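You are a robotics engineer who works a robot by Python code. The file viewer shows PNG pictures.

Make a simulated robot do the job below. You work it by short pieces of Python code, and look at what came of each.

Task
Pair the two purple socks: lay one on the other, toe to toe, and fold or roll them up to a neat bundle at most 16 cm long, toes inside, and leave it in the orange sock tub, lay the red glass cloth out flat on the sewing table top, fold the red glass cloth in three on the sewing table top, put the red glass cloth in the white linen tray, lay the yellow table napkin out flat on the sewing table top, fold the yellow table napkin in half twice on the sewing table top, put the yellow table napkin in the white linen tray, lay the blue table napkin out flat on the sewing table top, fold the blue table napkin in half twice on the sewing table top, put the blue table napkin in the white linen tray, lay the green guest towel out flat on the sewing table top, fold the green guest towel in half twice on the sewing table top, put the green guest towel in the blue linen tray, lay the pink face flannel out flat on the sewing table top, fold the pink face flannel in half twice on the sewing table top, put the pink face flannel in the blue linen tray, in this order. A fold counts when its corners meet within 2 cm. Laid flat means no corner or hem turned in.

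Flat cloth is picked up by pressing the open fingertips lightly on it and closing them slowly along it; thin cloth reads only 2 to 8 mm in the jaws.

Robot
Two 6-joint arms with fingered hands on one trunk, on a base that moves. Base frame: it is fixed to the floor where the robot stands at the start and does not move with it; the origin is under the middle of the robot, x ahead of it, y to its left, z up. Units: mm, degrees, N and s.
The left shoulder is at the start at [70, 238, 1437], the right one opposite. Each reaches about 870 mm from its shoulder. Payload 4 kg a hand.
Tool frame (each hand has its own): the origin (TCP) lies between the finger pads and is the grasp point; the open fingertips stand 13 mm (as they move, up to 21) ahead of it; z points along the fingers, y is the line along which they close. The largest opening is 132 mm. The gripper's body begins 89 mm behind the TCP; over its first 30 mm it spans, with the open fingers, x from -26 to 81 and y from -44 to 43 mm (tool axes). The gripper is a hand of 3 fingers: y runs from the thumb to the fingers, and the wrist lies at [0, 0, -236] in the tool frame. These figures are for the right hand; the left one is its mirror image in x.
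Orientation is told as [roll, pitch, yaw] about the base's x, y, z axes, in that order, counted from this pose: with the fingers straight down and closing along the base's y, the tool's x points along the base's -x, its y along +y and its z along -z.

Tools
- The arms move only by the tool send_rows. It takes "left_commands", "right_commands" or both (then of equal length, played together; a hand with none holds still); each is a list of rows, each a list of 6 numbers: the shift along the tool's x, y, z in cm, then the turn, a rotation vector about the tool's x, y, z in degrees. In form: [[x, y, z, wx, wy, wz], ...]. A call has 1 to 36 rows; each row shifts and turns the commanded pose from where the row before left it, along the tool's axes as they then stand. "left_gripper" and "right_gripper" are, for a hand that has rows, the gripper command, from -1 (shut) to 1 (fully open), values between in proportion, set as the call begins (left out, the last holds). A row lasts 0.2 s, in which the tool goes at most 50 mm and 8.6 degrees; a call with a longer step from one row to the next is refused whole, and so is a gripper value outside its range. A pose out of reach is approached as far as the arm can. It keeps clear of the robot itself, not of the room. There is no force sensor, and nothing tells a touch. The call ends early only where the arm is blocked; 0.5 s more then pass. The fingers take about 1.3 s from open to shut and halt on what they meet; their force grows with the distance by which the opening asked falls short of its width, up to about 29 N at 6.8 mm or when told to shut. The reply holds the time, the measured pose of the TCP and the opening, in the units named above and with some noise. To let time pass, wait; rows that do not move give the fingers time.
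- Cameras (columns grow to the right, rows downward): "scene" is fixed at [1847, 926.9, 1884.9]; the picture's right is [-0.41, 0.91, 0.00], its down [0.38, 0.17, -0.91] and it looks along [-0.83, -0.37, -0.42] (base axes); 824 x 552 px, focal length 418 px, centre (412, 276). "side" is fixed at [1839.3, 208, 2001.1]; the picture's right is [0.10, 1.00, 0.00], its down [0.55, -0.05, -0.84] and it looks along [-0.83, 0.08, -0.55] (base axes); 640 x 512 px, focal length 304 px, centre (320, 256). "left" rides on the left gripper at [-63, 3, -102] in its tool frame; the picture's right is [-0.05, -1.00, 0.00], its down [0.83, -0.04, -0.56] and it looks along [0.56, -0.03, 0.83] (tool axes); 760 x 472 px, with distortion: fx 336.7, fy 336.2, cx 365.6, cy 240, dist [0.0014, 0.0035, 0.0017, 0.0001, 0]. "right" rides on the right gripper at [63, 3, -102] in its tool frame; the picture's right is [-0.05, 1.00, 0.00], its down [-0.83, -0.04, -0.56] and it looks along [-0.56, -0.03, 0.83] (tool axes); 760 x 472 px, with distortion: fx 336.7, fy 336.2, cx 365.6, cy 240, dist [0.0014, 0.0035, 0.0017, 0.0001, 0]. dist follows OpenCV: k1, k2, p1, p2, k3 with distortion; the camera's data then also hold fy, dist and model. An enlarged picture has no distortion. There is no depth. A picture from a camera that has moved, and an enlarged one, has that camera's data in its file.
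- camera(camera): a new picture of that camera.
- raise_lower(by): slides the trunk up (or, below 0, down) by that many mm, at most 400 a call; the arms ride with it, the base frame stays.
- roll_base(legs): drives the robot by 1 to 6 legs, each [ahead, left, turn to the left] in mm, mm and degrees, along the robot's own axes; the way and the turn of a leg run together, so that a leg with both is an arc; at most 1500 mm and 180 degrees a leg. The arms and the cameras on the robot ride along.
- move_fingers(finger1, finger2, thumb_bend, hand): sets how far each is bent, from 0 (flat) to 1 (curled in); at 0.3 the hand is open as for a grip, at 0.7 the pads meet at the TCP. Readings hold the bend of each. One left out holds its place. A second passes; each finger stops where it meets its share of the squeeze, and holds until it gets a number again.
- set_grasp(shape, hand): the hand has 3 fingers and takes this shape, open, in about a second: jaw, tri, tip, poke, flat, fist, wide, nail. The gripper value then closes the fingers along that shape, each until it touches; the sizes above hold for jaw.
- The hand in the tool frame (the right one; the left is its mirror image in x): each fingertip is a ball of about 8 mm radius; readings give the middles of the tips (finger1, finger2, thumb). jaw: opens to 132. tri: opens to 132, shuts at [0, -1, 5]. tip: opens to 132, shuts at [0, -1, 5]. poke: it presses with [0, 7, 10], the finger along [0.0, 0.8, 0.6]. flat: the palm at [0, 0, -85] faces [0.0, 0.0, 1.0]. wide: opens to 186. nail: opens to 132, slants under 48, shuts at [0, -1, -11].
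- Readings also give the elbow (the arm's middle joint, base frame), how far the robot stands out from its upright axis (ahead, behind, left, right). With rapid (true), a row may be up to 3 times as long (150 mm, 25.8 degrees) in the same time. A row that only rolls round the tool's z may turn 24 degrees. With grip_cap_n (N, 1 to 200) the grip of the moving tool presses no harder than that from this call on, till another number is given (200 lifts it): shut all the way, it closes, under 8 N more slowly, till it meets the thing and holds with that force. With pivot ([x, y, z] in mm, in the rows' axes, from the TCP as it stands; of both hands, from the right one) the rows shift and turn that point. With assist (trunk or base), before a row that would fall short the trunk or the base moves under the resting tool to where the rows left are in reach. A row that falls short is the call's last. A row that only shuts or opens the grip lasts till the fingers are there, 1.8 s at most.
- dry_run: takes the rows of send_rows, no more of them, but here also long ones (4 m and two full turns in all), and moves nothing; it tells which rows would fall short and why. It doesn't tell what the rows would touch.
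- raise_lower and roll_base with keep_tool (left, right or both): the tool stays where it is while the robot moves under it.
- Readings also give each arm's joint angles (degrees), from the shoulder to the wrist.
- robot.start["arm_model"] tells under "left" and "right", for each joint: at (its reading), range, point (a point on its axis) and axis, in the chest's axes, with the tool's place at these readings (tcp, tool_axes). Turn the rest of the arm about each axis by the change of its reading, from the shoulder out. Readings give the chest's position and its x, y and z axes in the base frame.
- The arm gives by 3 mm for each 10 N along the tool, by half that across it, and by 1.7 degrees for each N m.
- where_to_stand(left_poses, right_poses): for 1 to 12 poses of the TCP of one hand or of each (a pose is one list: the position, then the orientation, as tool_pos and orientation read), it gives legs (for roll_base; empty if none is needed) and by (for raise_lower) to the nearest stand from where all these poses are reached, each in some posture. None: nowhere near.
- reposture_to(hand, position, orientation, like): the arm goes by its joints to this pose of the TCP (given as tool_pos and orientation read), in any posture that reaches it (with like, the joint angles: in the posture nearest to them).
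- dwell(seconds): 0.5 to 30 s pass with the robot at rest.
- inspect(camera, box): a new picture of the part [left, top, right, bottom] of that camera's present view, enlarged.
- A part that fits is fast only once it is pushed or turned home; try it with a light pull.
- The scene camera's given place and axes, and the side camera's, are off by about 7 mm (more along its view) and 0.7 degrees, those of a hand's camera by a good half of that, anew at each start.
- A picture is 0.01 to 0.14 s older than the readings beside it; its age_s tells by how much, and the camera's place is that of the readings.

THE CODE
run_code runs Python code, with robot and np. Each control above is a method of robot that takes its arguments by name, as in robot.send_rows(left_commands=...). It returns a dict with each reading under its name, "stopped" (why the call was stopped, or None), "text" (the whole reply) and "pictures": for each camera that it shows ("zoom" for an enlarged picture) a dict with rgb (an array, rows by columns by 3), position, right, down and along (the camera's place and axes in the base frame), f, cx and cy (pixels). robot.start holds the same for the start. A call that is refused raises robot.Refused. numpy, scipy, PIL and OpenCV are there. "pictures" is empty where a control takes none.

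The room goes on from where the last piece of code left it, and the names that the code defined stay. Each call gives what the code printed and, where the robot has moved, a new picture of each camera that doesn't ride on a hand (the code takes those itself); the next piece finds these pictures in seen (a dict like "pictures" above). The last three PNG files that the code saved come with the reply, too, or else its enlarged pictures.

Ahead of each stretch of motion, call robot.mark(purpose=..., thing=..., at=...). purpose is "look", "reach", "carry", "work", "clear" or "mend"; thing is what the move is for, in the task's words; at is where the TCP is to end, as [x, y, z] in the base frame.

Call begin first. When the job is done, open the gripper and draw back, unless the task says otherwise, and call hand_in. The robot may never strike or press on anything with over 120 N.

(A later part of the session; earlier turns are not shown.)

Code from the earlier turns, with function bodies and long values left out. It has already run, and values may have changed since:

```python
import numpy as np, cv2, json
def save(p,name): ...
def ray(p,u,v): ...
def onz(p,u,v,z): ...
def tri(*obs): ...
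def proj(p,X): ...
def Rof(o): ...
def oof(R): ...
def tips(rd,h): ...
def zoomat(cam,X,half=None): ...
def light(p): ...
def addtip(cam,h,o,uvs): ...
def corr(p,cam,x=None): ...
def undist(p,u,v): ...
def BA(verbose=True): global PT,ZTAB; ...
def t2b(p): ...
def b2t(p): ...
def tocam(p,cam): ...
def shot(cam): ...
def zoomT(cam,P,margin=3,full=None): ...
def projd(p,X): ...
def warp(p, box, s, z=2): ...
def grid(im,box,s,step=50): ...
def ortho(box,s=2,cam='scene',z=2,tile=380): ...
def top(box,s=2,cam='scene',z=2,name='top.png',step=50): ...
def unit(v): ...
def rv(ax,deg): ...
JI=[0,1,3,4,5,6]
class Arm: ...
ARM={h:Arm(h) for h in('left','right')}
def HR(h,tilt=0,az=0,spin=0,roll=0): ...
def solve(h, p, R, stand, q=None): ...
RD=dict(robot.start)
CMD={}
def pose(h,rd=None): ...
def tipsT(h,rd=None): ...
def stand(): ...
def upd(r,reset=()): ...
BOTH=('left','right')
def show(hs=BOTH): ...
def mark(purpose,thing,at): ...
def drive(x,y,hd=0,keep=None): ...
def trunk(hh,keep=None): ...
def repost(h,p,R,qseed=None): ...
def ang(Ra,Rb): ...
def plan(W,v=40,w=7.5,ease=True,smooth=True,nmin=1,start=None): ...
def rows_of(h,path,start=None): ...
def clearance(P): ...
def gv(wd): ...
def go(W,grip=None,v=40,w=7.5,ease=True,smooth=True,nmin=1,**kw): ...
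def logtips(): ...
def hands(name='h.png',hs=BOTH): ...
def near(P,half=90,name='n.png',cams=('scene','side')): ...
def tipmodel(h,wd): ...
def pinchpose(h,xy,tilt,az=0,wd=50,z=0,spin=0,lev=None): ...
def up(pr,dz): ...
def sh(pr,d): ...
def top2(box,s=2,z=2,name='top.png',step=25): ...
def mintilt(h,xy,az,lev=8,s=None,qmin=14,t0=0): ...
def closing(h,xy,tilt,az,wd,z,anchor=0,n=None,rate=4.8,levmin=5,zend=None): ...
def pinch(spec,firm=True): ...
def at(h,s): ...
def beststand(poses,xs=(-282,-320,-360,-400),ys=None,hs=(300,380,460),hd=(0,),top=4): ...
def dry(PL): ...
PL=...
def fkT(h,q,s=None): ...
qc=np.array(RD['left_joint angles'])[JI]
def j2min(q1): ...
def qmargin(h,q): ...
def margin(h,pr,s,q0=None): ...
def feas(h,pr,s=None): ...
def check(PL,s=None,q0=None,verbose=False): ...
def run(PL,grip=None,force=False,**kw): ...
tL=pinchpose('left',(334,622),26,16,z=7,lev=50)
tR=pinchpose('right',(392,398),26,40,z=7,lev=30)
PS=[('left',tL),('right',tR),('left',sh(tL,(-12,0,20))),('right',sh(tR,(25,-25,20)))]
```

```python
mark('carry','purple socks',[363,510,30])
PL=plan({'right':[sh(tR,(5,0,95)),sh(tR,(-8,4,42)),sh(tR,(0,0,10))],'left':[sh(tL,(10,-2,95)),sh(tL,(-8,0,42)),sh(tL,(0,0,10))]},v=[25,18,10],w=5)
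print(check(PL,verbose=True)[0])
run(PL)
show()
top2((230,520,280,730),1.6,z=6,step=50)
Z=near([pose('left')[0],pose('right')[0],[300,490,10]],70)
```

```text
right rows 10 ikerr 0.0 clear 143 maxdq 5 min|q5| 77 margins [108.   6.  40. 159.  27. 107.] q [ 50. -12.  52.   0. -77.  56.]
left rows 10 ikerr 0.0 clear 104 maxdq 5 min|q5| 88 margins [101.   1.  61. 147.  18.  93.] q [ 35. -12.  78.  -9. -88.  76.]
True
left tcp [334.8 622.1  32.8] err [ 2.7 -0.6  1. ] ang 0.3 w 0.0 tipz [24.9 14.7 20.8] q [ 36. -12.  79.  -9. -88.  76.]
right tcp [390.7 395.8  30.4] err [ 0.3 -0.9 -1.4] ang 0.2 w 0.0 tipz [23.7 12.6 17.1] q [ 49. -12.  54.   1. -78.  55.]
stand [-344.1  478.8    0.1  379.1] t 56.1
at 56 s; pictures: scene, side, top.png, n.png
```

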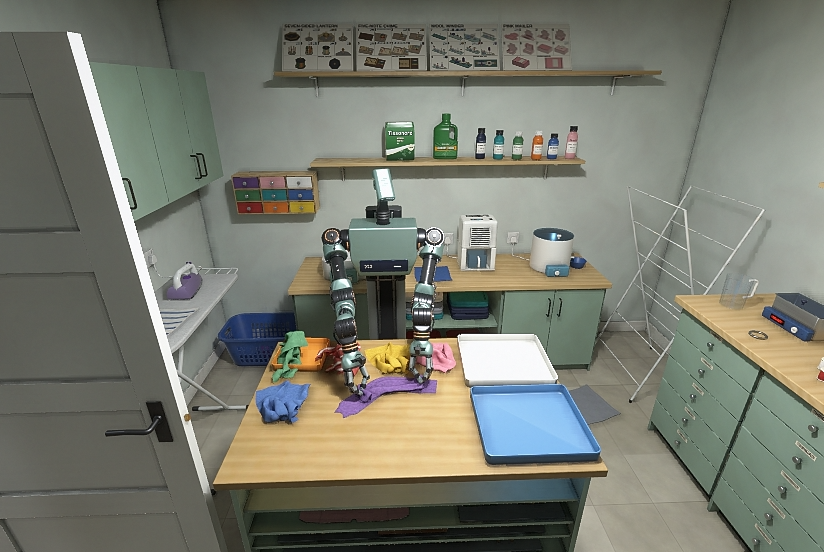

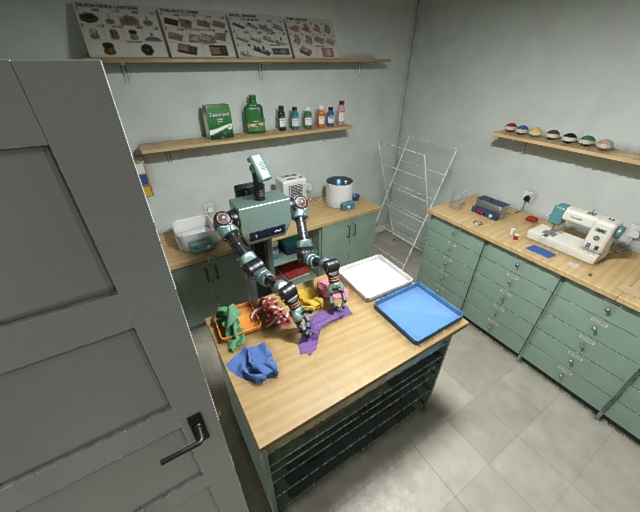

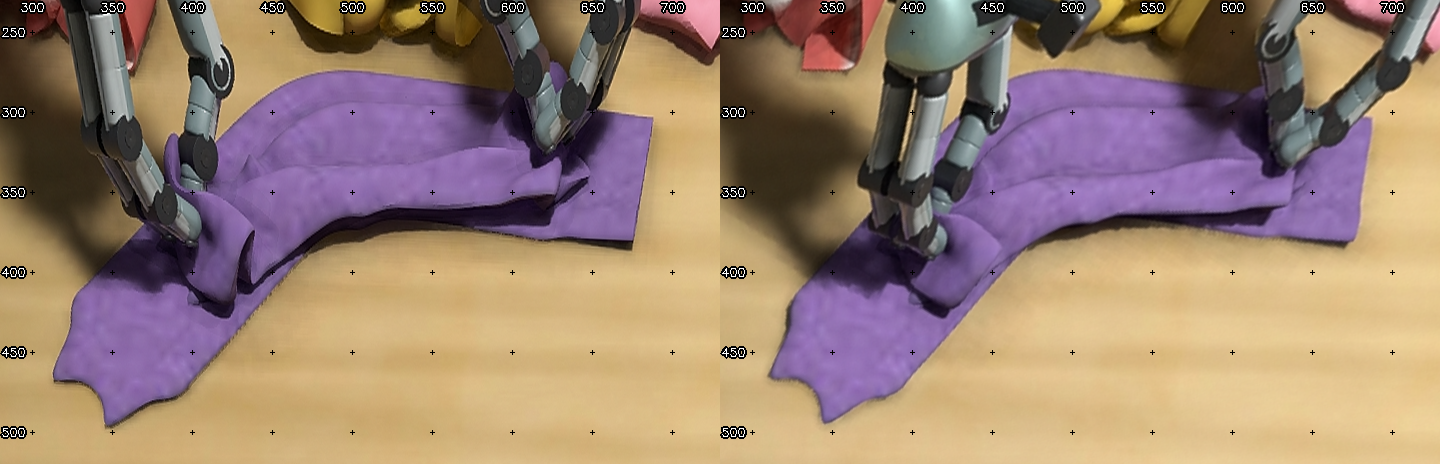

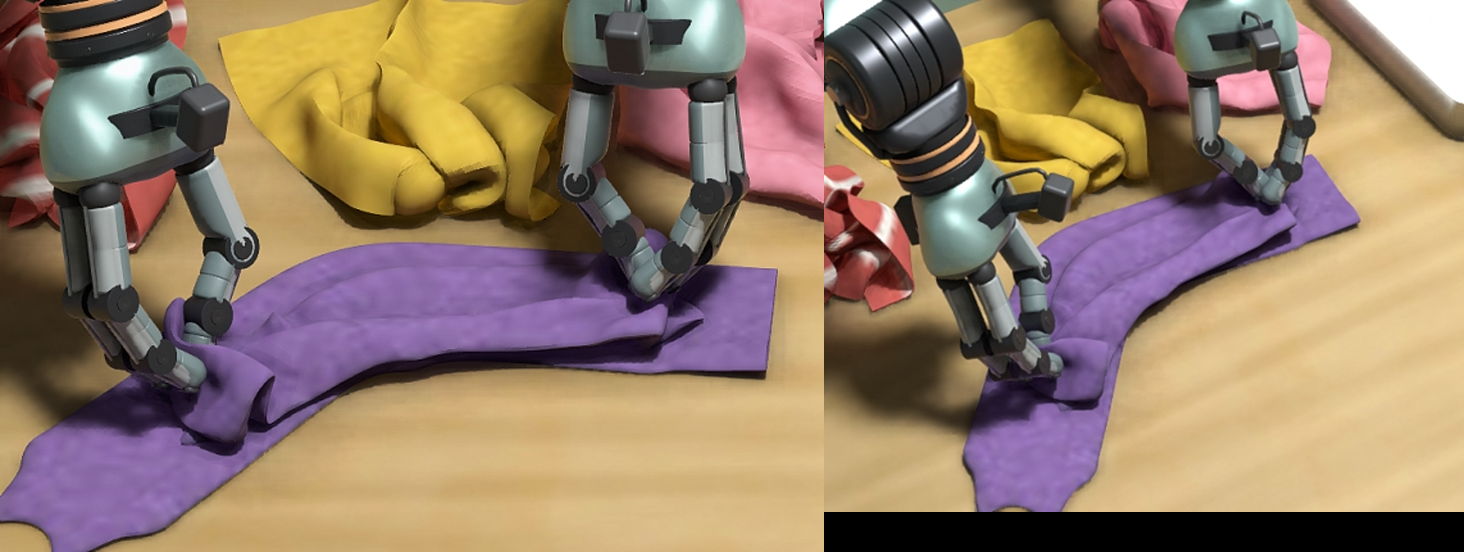

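```python
HP=hands()
Z=near([pose('right')[0]],45,'n.png');Z=near([pose('left')[0]],45,'n2.png')
```

```text
at 56 s; pictures: h.png, n.png, n2.png
```

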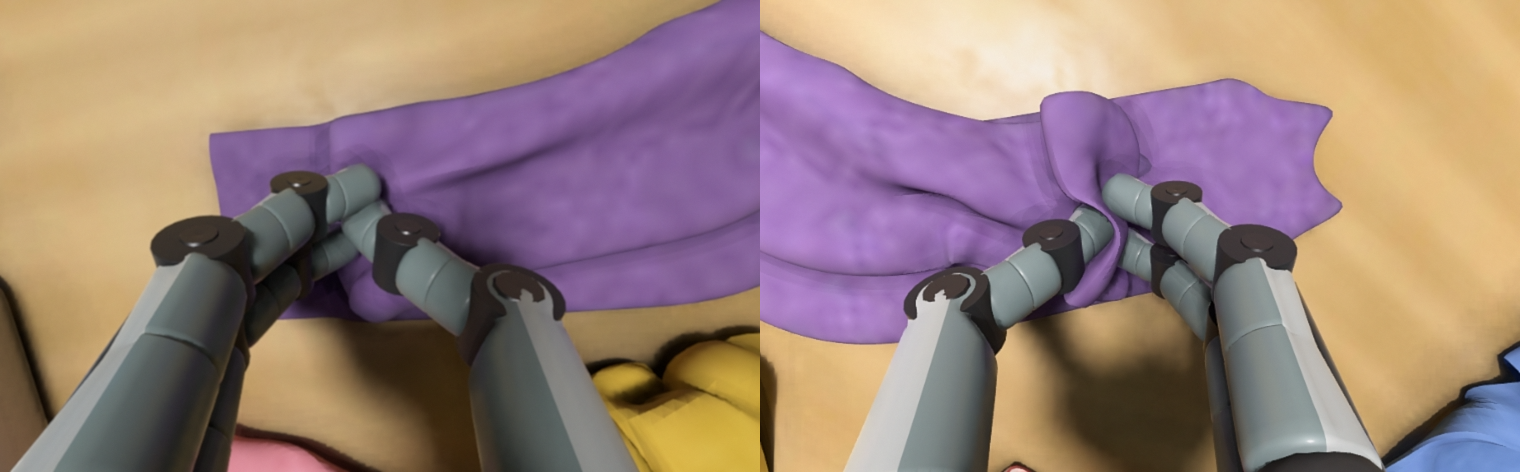

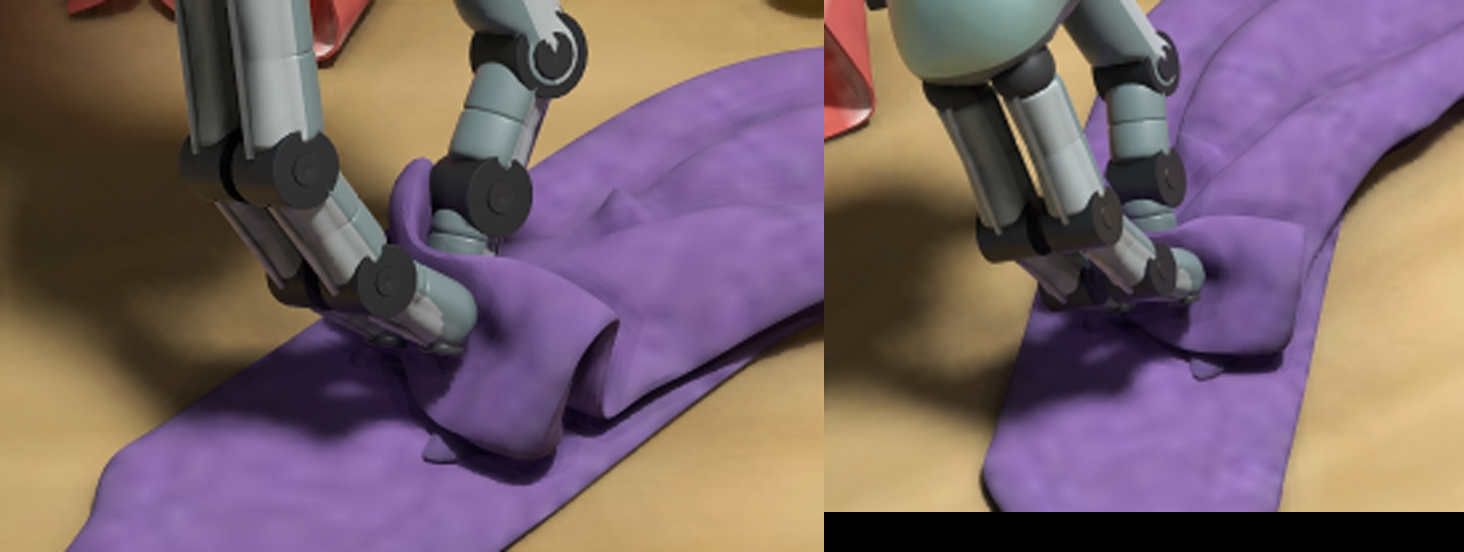

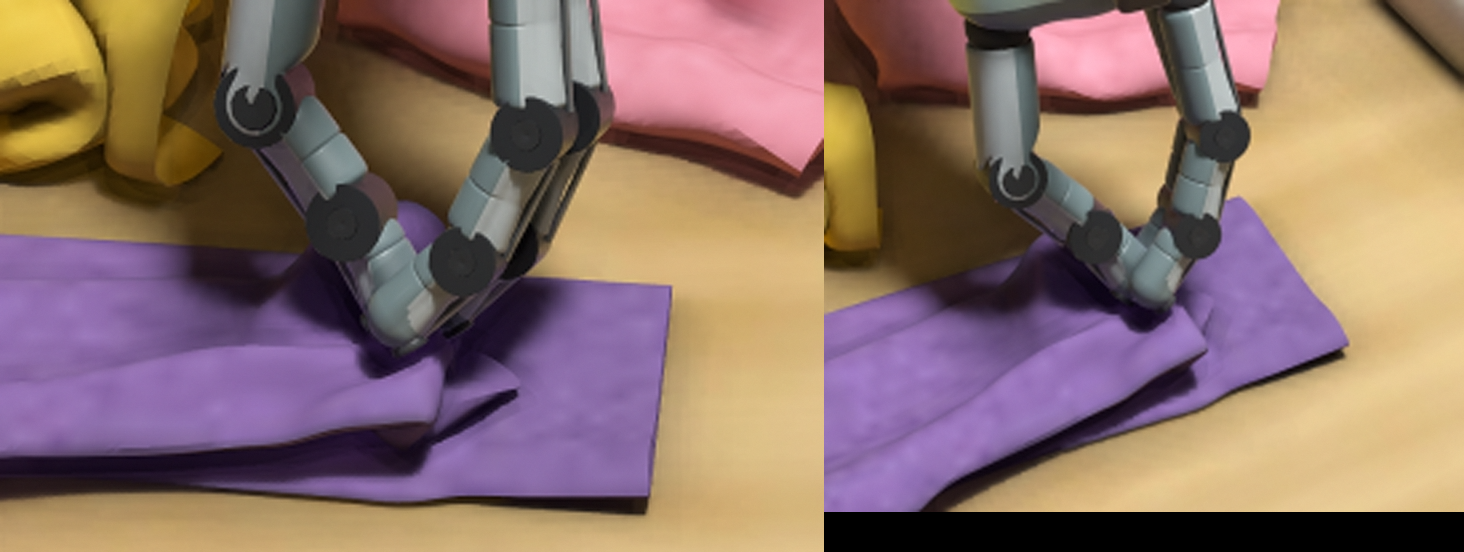

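```python
mark('clear','purple socks',[375,510,75])
go({'right':[sh(tR,(-10,6,28))],'left':[sh(tL,(-6,0,28))]},v=8)
go({'right':[sh(tR,(4,-10,28)),sh(tR,(22,-32,62))],'left':[sh(tL,(-4,14,28)),sh(tL,(0,36,62))]},v=[7,16],grip={'left':40,'right':40})
show()
top2((230,520,280,730),1.6,z=6,step=50)
HP=hands()
```

```text
left tcp [332.2 658.6  84.8] err [ 0.1 -0.1  1. ] ang 0.3 w 39.5 tipz [79.8 69.4 70.4] q [ 39.  -7.  84.  -5. -97.  74.]
right tcp [411.9 365.4  82. ] err [-0.6  0.7 -1.8] ang 0.2 w 41.3 tipz [78.3 67.4 66.2] q [ 57.  -8.  50.   4. -82.  54.]
stand [-343.8  478.9    0.1  379.1] t 59.2
at 59 s; pictures: scene, side, top.png, h.png
```

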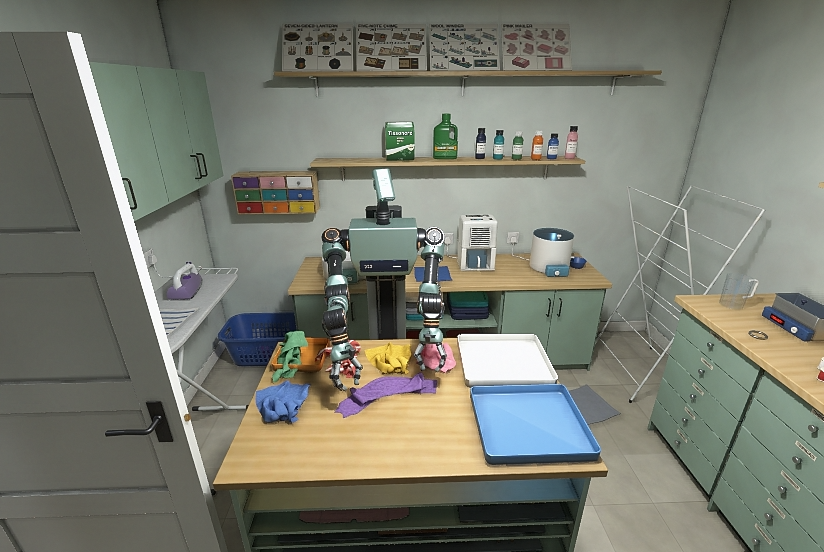

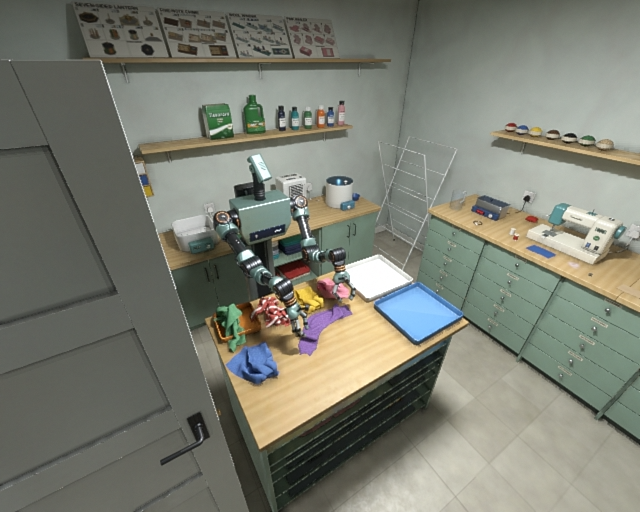

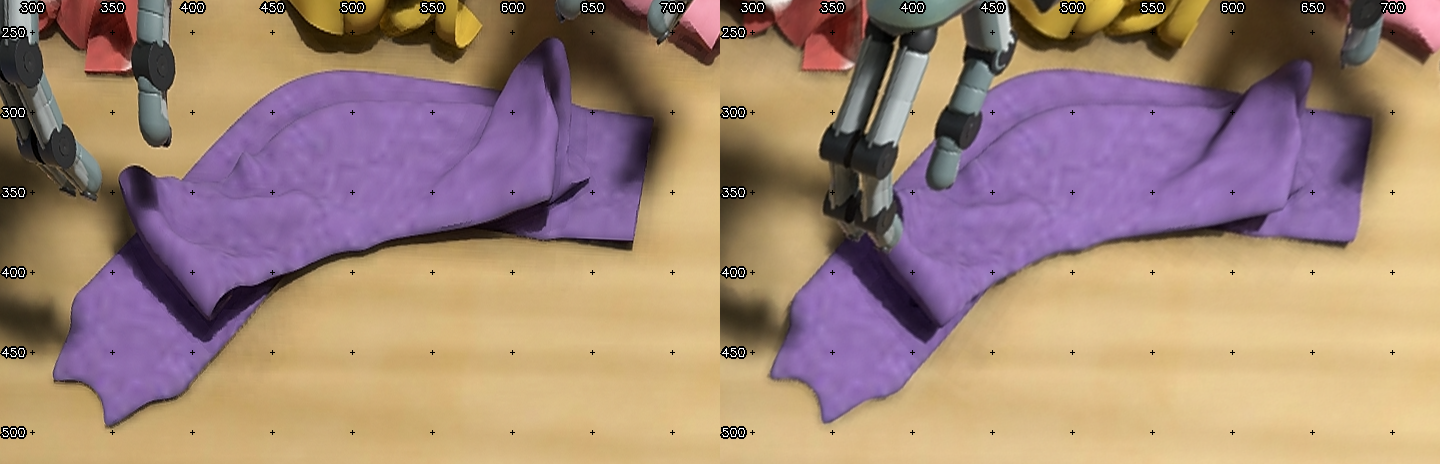

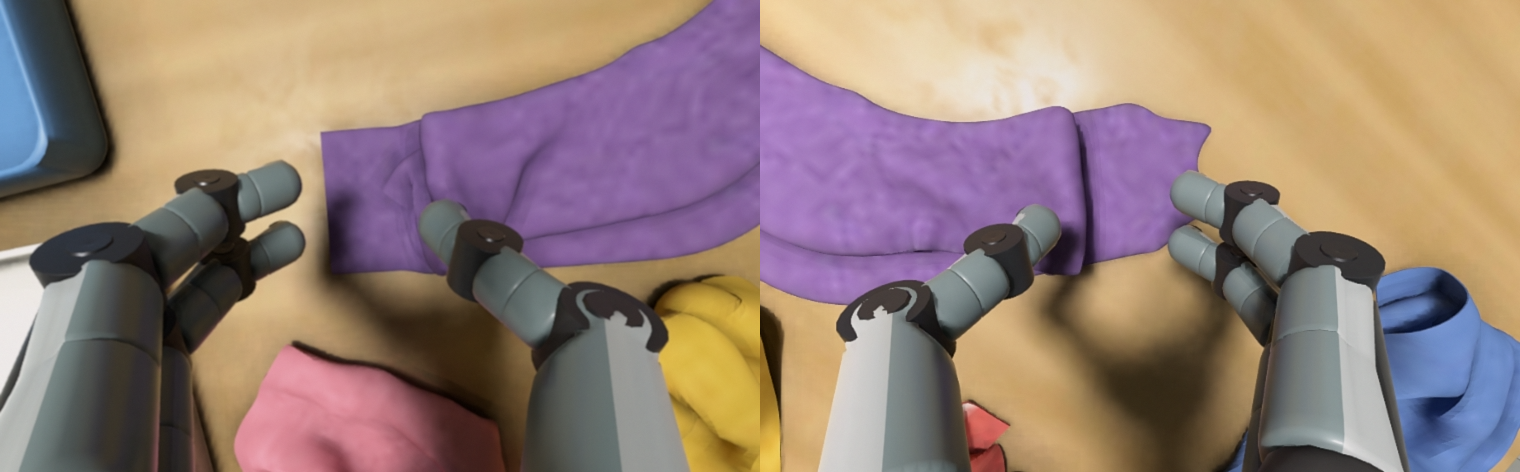

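```python
Z=near([[400,400,15]],45,'n.png');Z2=near([[330,625,15]],45,'n2.png')
def hz(h,P,half=60,name='hz.png'):
    p=shot(h);P=np.asarray(P,float)
    z=zoomT(h,np.array([P+[a,b,0] for a in(-half,half) for b in(-half,half)]),0,full=p);save(z,name);return z
zz=hz('right',[400,400,15])
```

```text
at 59 s; pictures: n.png, n2.png, hz.png
```

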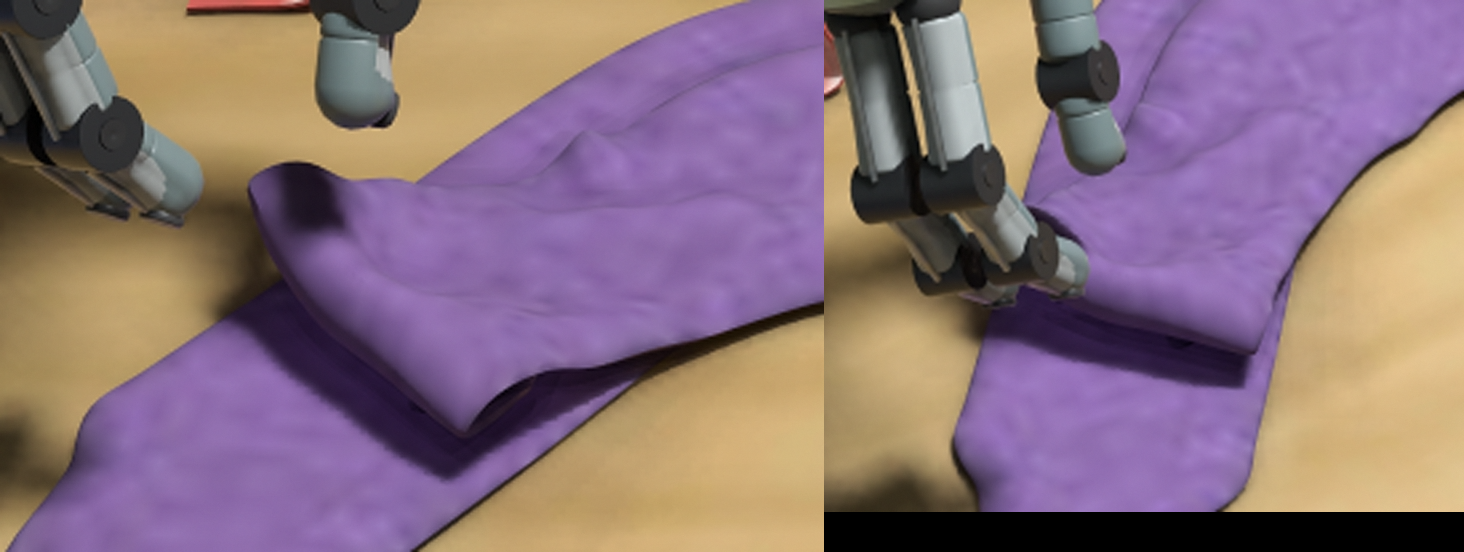

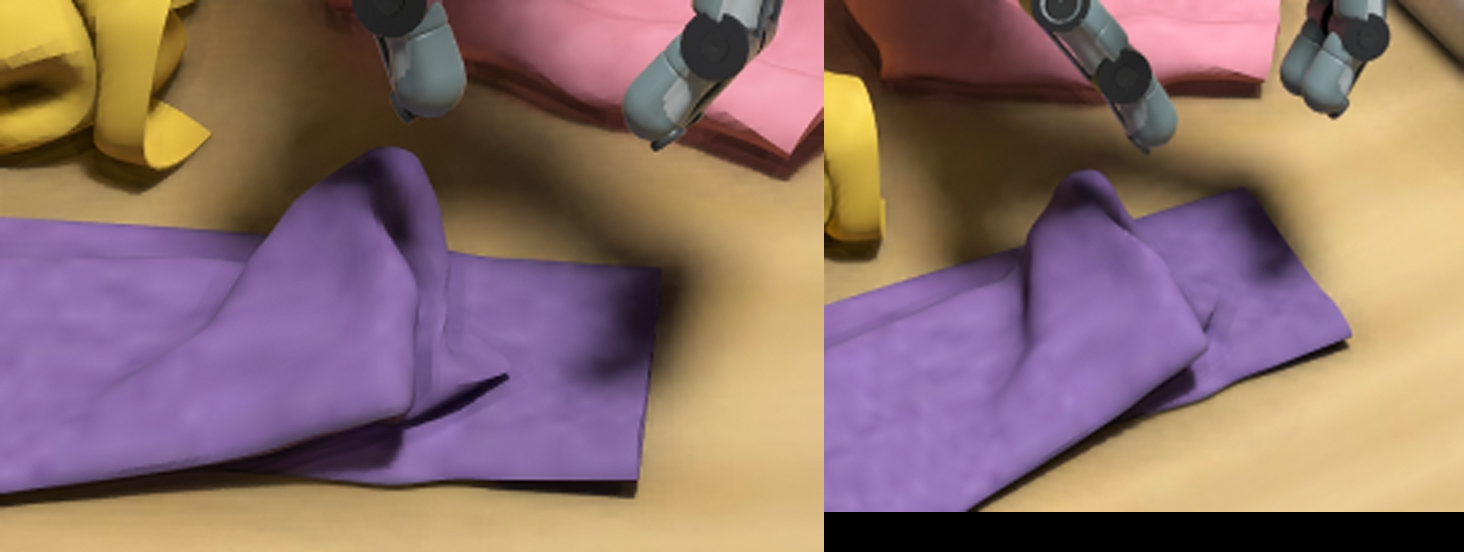

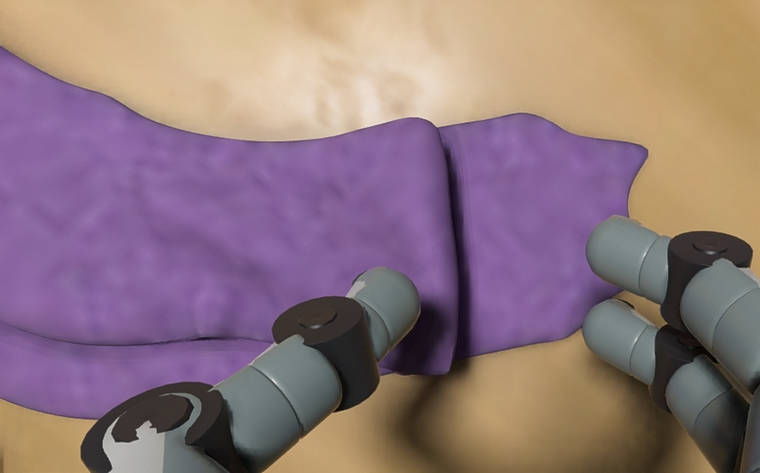

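```python
print(tri((Z['scene'],466,430),(Z['side'],434,350),(zz,436,128)))
print(tri((Z['scene'],252,188),(zz,453,372)))
print(tri((Z['scene'],418,407),(Z['side'],358,344)))
print(tri((Z['scene'],585,135),(zz,212,295)))
print('cuff',tri((Z2['scene'],392,150),(Z2['side'],262,172)),tri((Z2['scene'],410,412),(Z2['side'],382,349),(HP['left'],423,114)),tri((Z2['scene'],508,375),(Z2['side'],394,300),(HP['left'],386,187)))
zl=hz('left',[335,630,15],50)
```

```text
(array([444.5, 412.6,  20. ]), [0.5, 0.6, 0.7])
(array([382.5, 359.6,  38.3]), [1.5, 1.5])
(array([422.5, 400.1,   8.2]), [0.0, 0.0])
(array([355.2, 435.1,  28.9]), [0.1, 0.1])
cuff (array([299.7, 623.2,  39.9]), [0.0, 0.0]) (array([375.7, 621.2,  23.4]), [1.9, 1.7, 0.9]) (array([345.9, 647. ,   8.3]), [1.4, 0.9, 0.5])
at 59 s; pictures: hz.png
```

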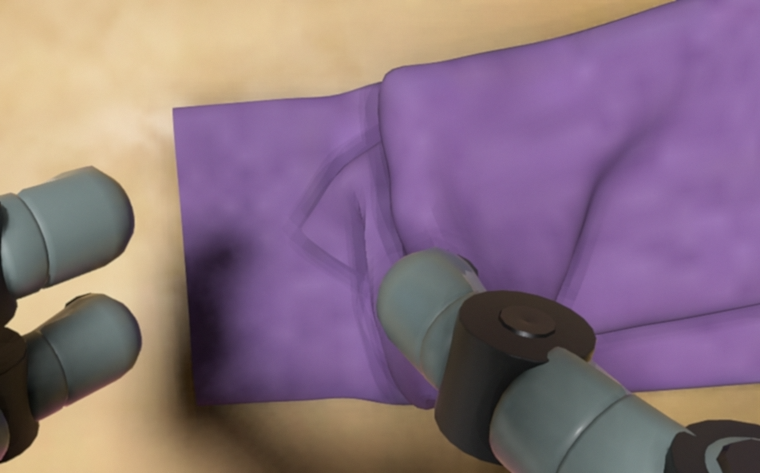

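```python
sR=dict(xy=(407,392),tilt=22,az=40,wd=50,z=11);sL=dict(xy=(338,617),tilt=14,az=12,wd=42,z=11)
gR,gL=at('right',sR),at('left',sL)
print(feas('right',gR),feas('left',gL),feas('left',closing('left',**sL)[-1]),feas('right',closing('right',**sR)[-1]))
print(feas('right',([455,348,100],HR('right',32,35,0,0))),feas('left',([382,575,105],HR('left',25,30,0,-10))))
```

```text
(0.0, 10, 189, [61, -10, 32, 3, -73, 57]) (0.0, 6, 133, [46, -12, 61, -11, -93, 83]) (0.0, 3, 134, [46, -15, 61, -19, -92, 83]) (0.0, 6, 166, [54, -14, 44, -8, -73, 57])
(0.0, 13, 245, [71, -3, 23, 17, -67, 55]) (0.0, 14, 182, [58, -6, 52, 16, -91, 70])
at 59 s; pictures: none, as the robot has not moved
```

```python
mark('mend','purple socks',[372,505,25])
go({'right':[up(gR,35),gR],'left':[up(gL,40),gL]},v=[20,12],grip={'right':50,'left':42})
pinch({'right':sR,'left':sL})
logtips()
go({'right':[sh(CMD['right'],(5,-4,45)),([440,360,100],HR('right',28,38,0,0))],'left':[sh(CMD['left'],(3,-6,45)),([368,586,100],HR('left',20,20,0,-4))]},v=[14,20],w=5)
show();logtips()
Z=near([pose('left')[0],pose('right')[0],[460,340,10]],70)
```

```text
left 0.0 [[-12.6, 7.1, 5.1], [12.4, 6.0, 5.8], [0.5, -9.5, 5.2]] [0.7, 0.71, 0.7]
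right 0.1 [[12.1, 3.6, 5.4], [-12.0, 6.3, 6.5], [-0.6, -10.7, 4.8]] [0.71, 0.71, 0.7]
left tcp [369.9 585.  101.2] err [ 1.9 -1.   1.2] ang 0.3 w 0.0 tipz [92.3 83.1 88.8] q [ 55. -10.  60.   2. -95.  78.]
right tcp [442.2 359.4  99. ] err [ 2.2 -0.6 -1. ] ang 0.3 w 0.1 tipz [92.  80.  86.5] q [ 72.  -4.  24.  15. -72.  54.]
stand [-343.6  478.7    0.1  379.1] t 66.9
left 0.0 [[-12.6, 7.1, 5.1], [10.9, 4.5, 6.4], [0.5, -9.5, 5.2]] [0.7, 0.71, 0.7]
right 0.1 [[12.1, 3.6, 5.4], [-11.9, 5.7, 6.1], [-0.6, -10.7, 4.8]] [0.72, 0.71, 0.7]
at 67 s; pictures: scene, side, n.png
```

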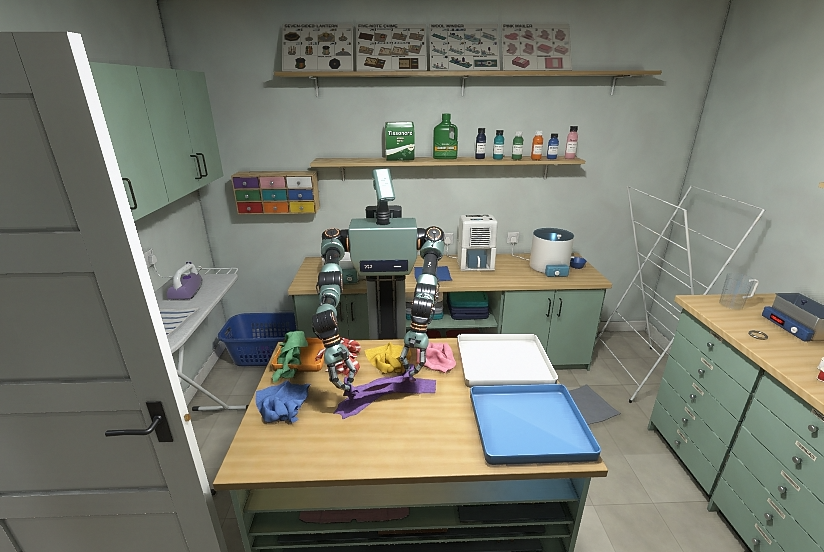

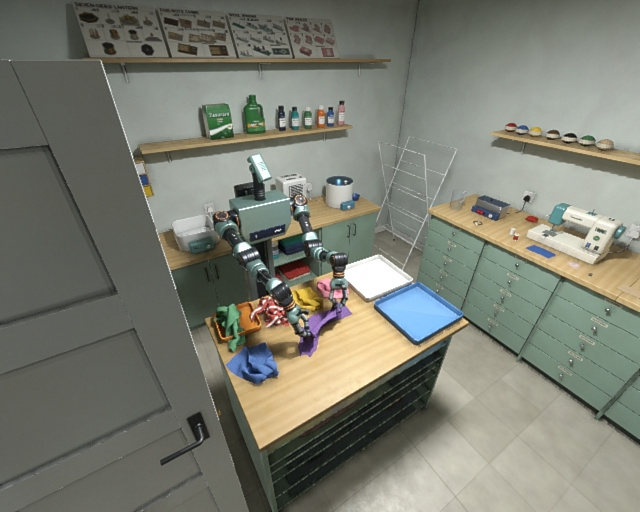

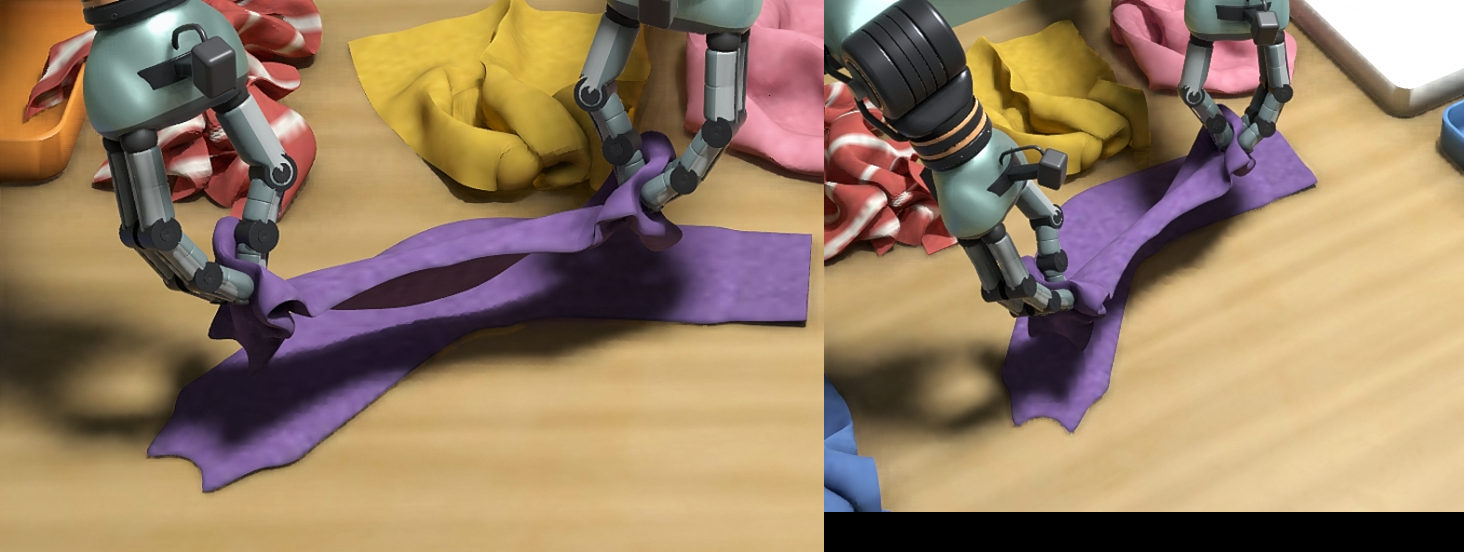

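```python
print(tri((Z['scene'],257,369),(Z['side'],260,346)))
mark('mend','purple socks',[450,353,25])
drive(-306,448,0)
show()
tR=pinchpose('right',(449,353),28,42,z=9,lev=10)
go({'right':[([474,331,66],HR('right',32,40,0,4)),([462,342,42],HR('right',30,41,0,8)),up(tR,2)],
    'left':[([385,553,100],HR('left',18,20,0,-4)),([350,552,95],HR('left',14,15,0,-2)),([325,552,92],HR('left',10,10,0,0))]},v=[14,12,10],w=5)
show()
Z=near([pose('left')[0],pose('right')[0],[460,340,10]],70)
top2((230,520,280,730),1.6,z=6,step=50)
```

```text
(array([470.5, 372.4,  59.4]), [0.7, 0.7])
left tcp [414.7 552.9 102.4] err [0. 0. 0.] ang 0.0 w 0.0 tipz [93.4 84.4 90. ] q [ 55. -10.  59.   2. -95.  79.]
right tcp [484.2 328.5  97.9] err [0. 0. 0.] ang 0.0 w 0.1 tipz [90.9 78.9 85.4] q [ 72.  -4.  25.  15. -73.  54.]
stand [-301.4  449.     0.1  377.9] t 68.7
left tcp [324.4 552.6  90.2] err [-0.6  0.6 -1.8] ang 0.3 w 0.0 tipz [79.4 74.  77. ] q [  44.  -18.   77.  -14. -112.   85.]
right tcp [445.7 350.7  28.3] err [-1.4 -1.2  2.5] ang 0.2 w 0.1 tipz [22.  11.  13.4] q [ 48. -11.  56.  -2. -73.  51.]
stand [-301.9  448.8    0.1  377.9] t 71.3
at 71 s; pictures: scene, side, n.png, top.png
```

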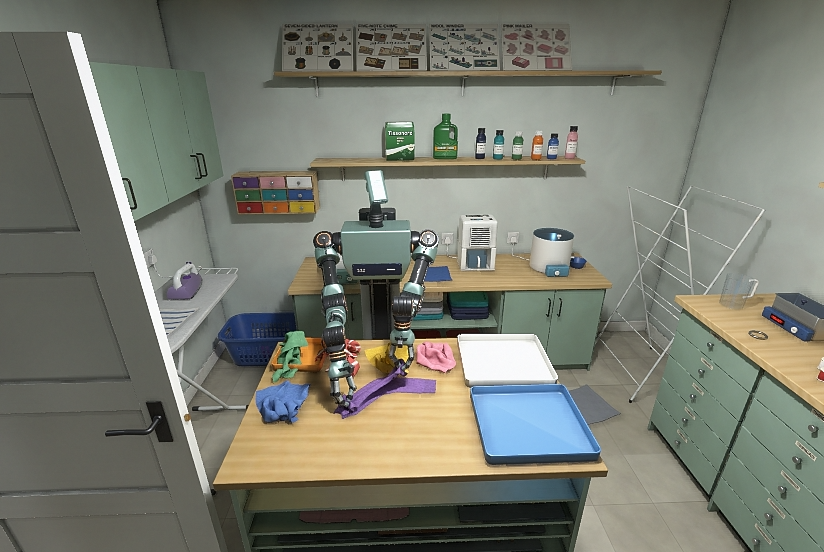

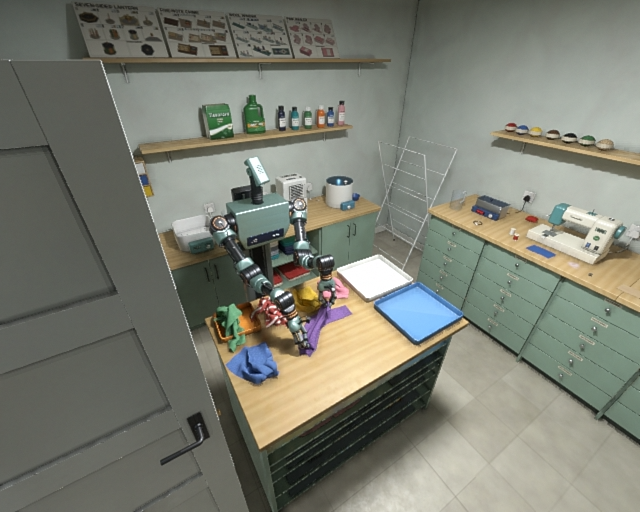

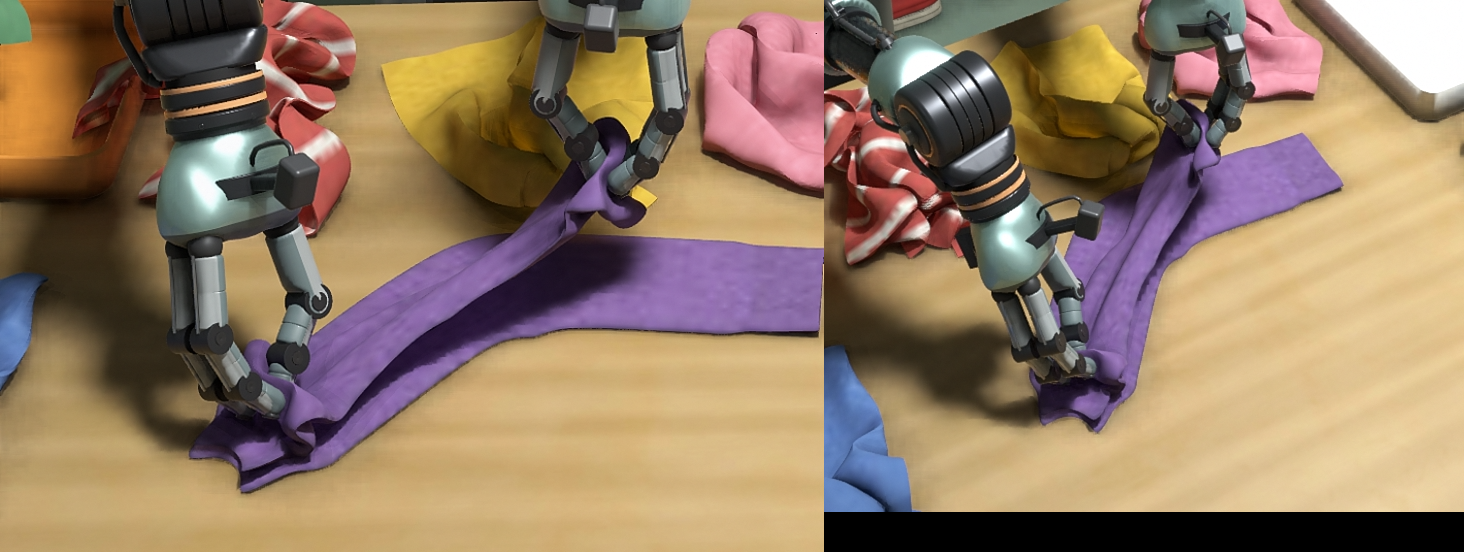

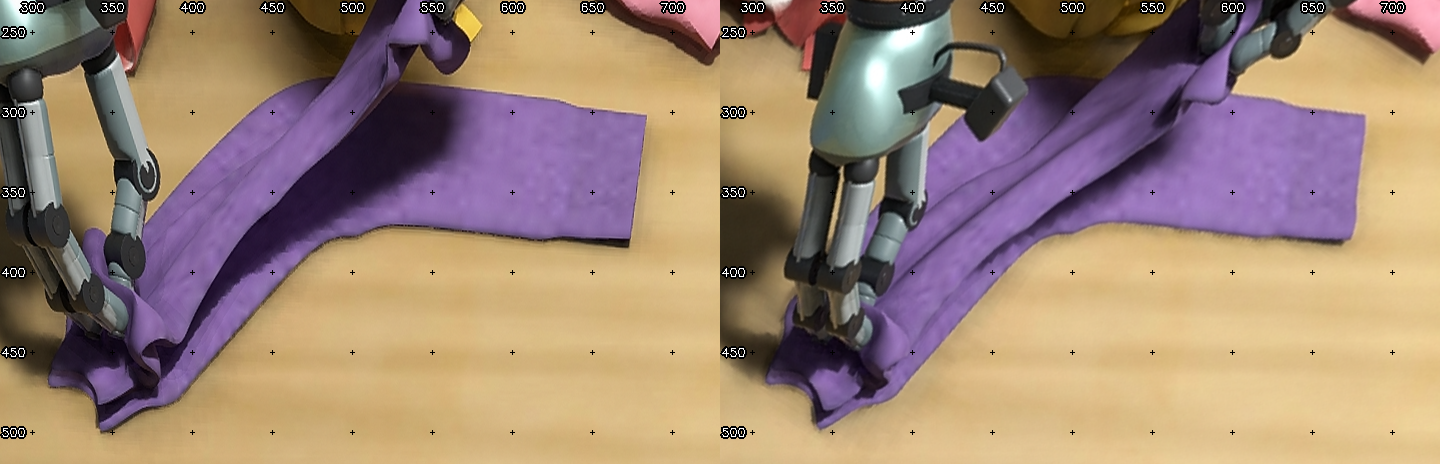

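```python
def tippose(h,tip,xyz,R,wd):
    """pose that puts the underside of a tip (0,1 fingers, 2 thumb) at xyz"""
    return np.asarray(xyz,float)+[0,0,8]-R@tipmodel(h,wd)[tip],R
f=tipsT('right')[1];print(f)
mark('work','purple socks',[320,600,45])
path=[tippose('right',1,[f[0],f[1],8.5],HR('right',28,42,0,r_),w_) for r_,w_ in ((10,8),(4,28),(-3,48),(-8,50))]
run({'right':path},grip={'right':50})
go({'left':[([298,565,72],HR('left',10,14,0,0)),([318,598,42],HR('left',12,10,0,2))]},v=12)
show()
top2((230,520,280,730),1.6,z=6,step=50)
Z=near([pose('left')[0],pose('right')[0],[460,340,10]],70)
```

```text
[445.4 339.6  19. ]
left rows 9 ikerr 0.0 clear 94 maxdq 3 min|q5| 106 margins [102.  -2.  59. 150.   2.  88.] q [  37.  -13.   81.  -12. -106.   82.]
Traceback (most recent call last):
  File "code43", line 9, in <module>
    go({'left':[([298,565,72],HR('left',10,14,0,0)),([318,598,42],HR('left',12,10,0,2))]},v=12)
    ~~^^^^^^^^^^^^^^^^^^^^^^^^^^^^^^^^^^^^^^^^^^^^^^^^^^^^^^^^^^^^^^^^^^^^^^^^^^^^^^^^^^^^^^^^^
  File "code15", line 71, in go
    def go(W,grip=None,v=40,w=7.5,ease=True,smooth=True,nmin=1,**kw): return run(plan(W,v,w,ease,smooth,nmin),grip,**kw)
                                                                             ~~~^^^^^^^^^^^^^^^^^^^^^^^^^^^^^^^^^^^^^^^^
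  File "code33", line 30, in run
    assert ok,'path fails my check'
           ^^
AssertionError: path fails my check
at 73 s; pictures: scene, side
```

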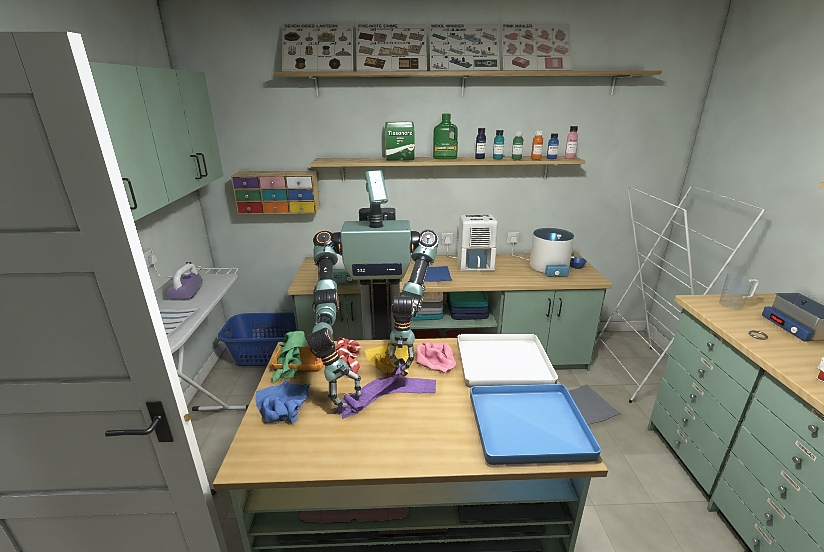

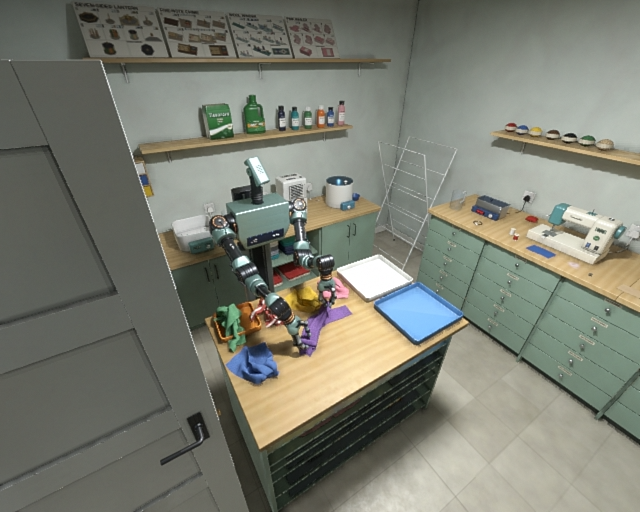

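```python
go({'left':[([300,568,72],HR('left',11,16,0,-5)),([318,598,42],HR('left',12,10,0,0))]},v=12)
show()
top2((230,520,280,730),1.6,z=6,step=50)
Z=near([pose('left')[0],pose('right')[0],[460,340,10]],70)
```

```text
Traceback (most recent call last):
  File "code44", line 2, in <module>
    go({'left':[([300,568,72],HR('left',11,16,0,-5)),([318,598,42],HR('left',12,10,0,0))]},v=12)
    ~~^^^^^^^^^^^^^^^^^^^^^^^^^^^^^^^^^^^^^^^^^^^^^^^^^^^^^^^^^^^^^^^^^^^^^^^^^^^^^^^^^^^^^^^^^^
  File "code15", line 71, in go
    def go(W,grip=None,v=40,w=7.5,ease=True,smooth=True,nmin=1,**kw): return run(plan(W,v,w,ease,smooth,nmin),grip,**kw)
                                                                             ~~~^^^^^^^^^^^^^^^^^^^^^^^^^^^^^^^^^^^^^^^^
  File "code33", line 34, in run
    assert 'fall short' not in t,t[:700]
           ^^^^^^^^^^^^^^^^^^^^^
AssertionError: left hand would fall short: row 1 (row 1: the arm would meet the robot's body; short by 4.0 mm and 1.0 degrees; another posture of the arm reaches the last pose; with assist the robot looks for a place from which the rows are in reach)
left fingertips at the last pose, as now bent (base frame): [[673.0, 418.0, 886.0], [651.0, 410.0, 881.0], [666.0, 400.0, 885.0]]
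at 73 s; pictures: scene, side
```

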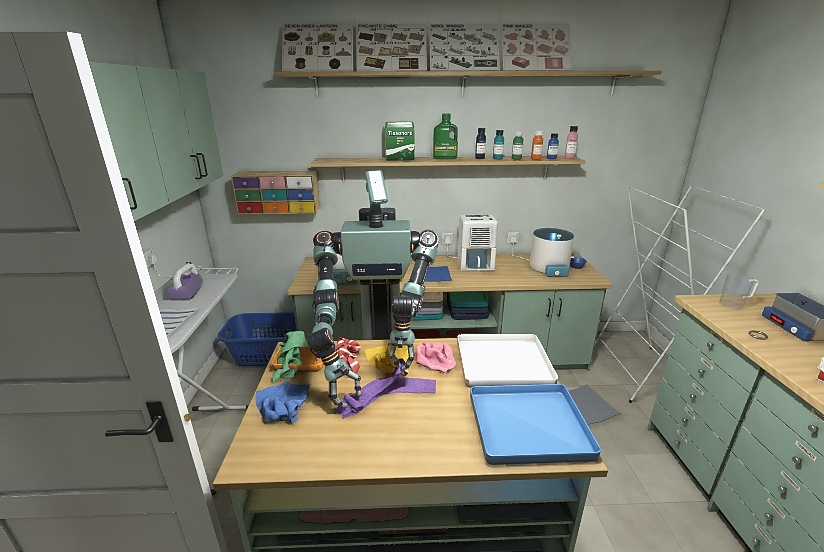

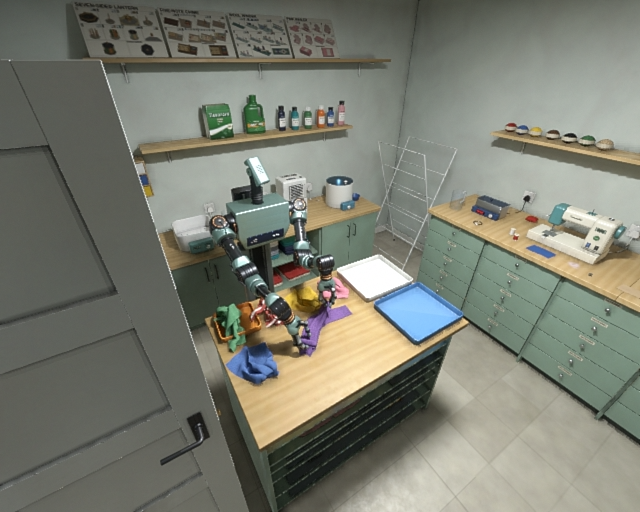

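```python
go({'left':[([321,557,88],HR('left',10,12,0,-4)),([300,572,70],HR('left',11,16,0,-6)),([318,598,42],HR('left',12,10,0,0))]},v=12,ease=False)
show()
top2((230,520,280,730),1.6,z=6,step=50)
Z=near([pose('left')[0],pose('right')[0],[460,340,10]],70)
```

```text
left tcp [316.6 599.8  40.5] err [-1.4  1.8 -1.5] ang 0.5 w 0.0 tipz [30.1 23.9 27.4] q [  36.  -11.   83.   -8. -107.   82.]
right tcp [429.5 367.7  32.3] err [-1.1 -0.6  1.2] ang 0.3 w 51.0 tipz [21.1 10.  25.1] q [ 57.  -6.  41.  19. -80.  54.]
stand [-301.7  449.2    0.1  377.9] t 74.4
at 74 s; pictures: scene, side, top.png, n.png
```

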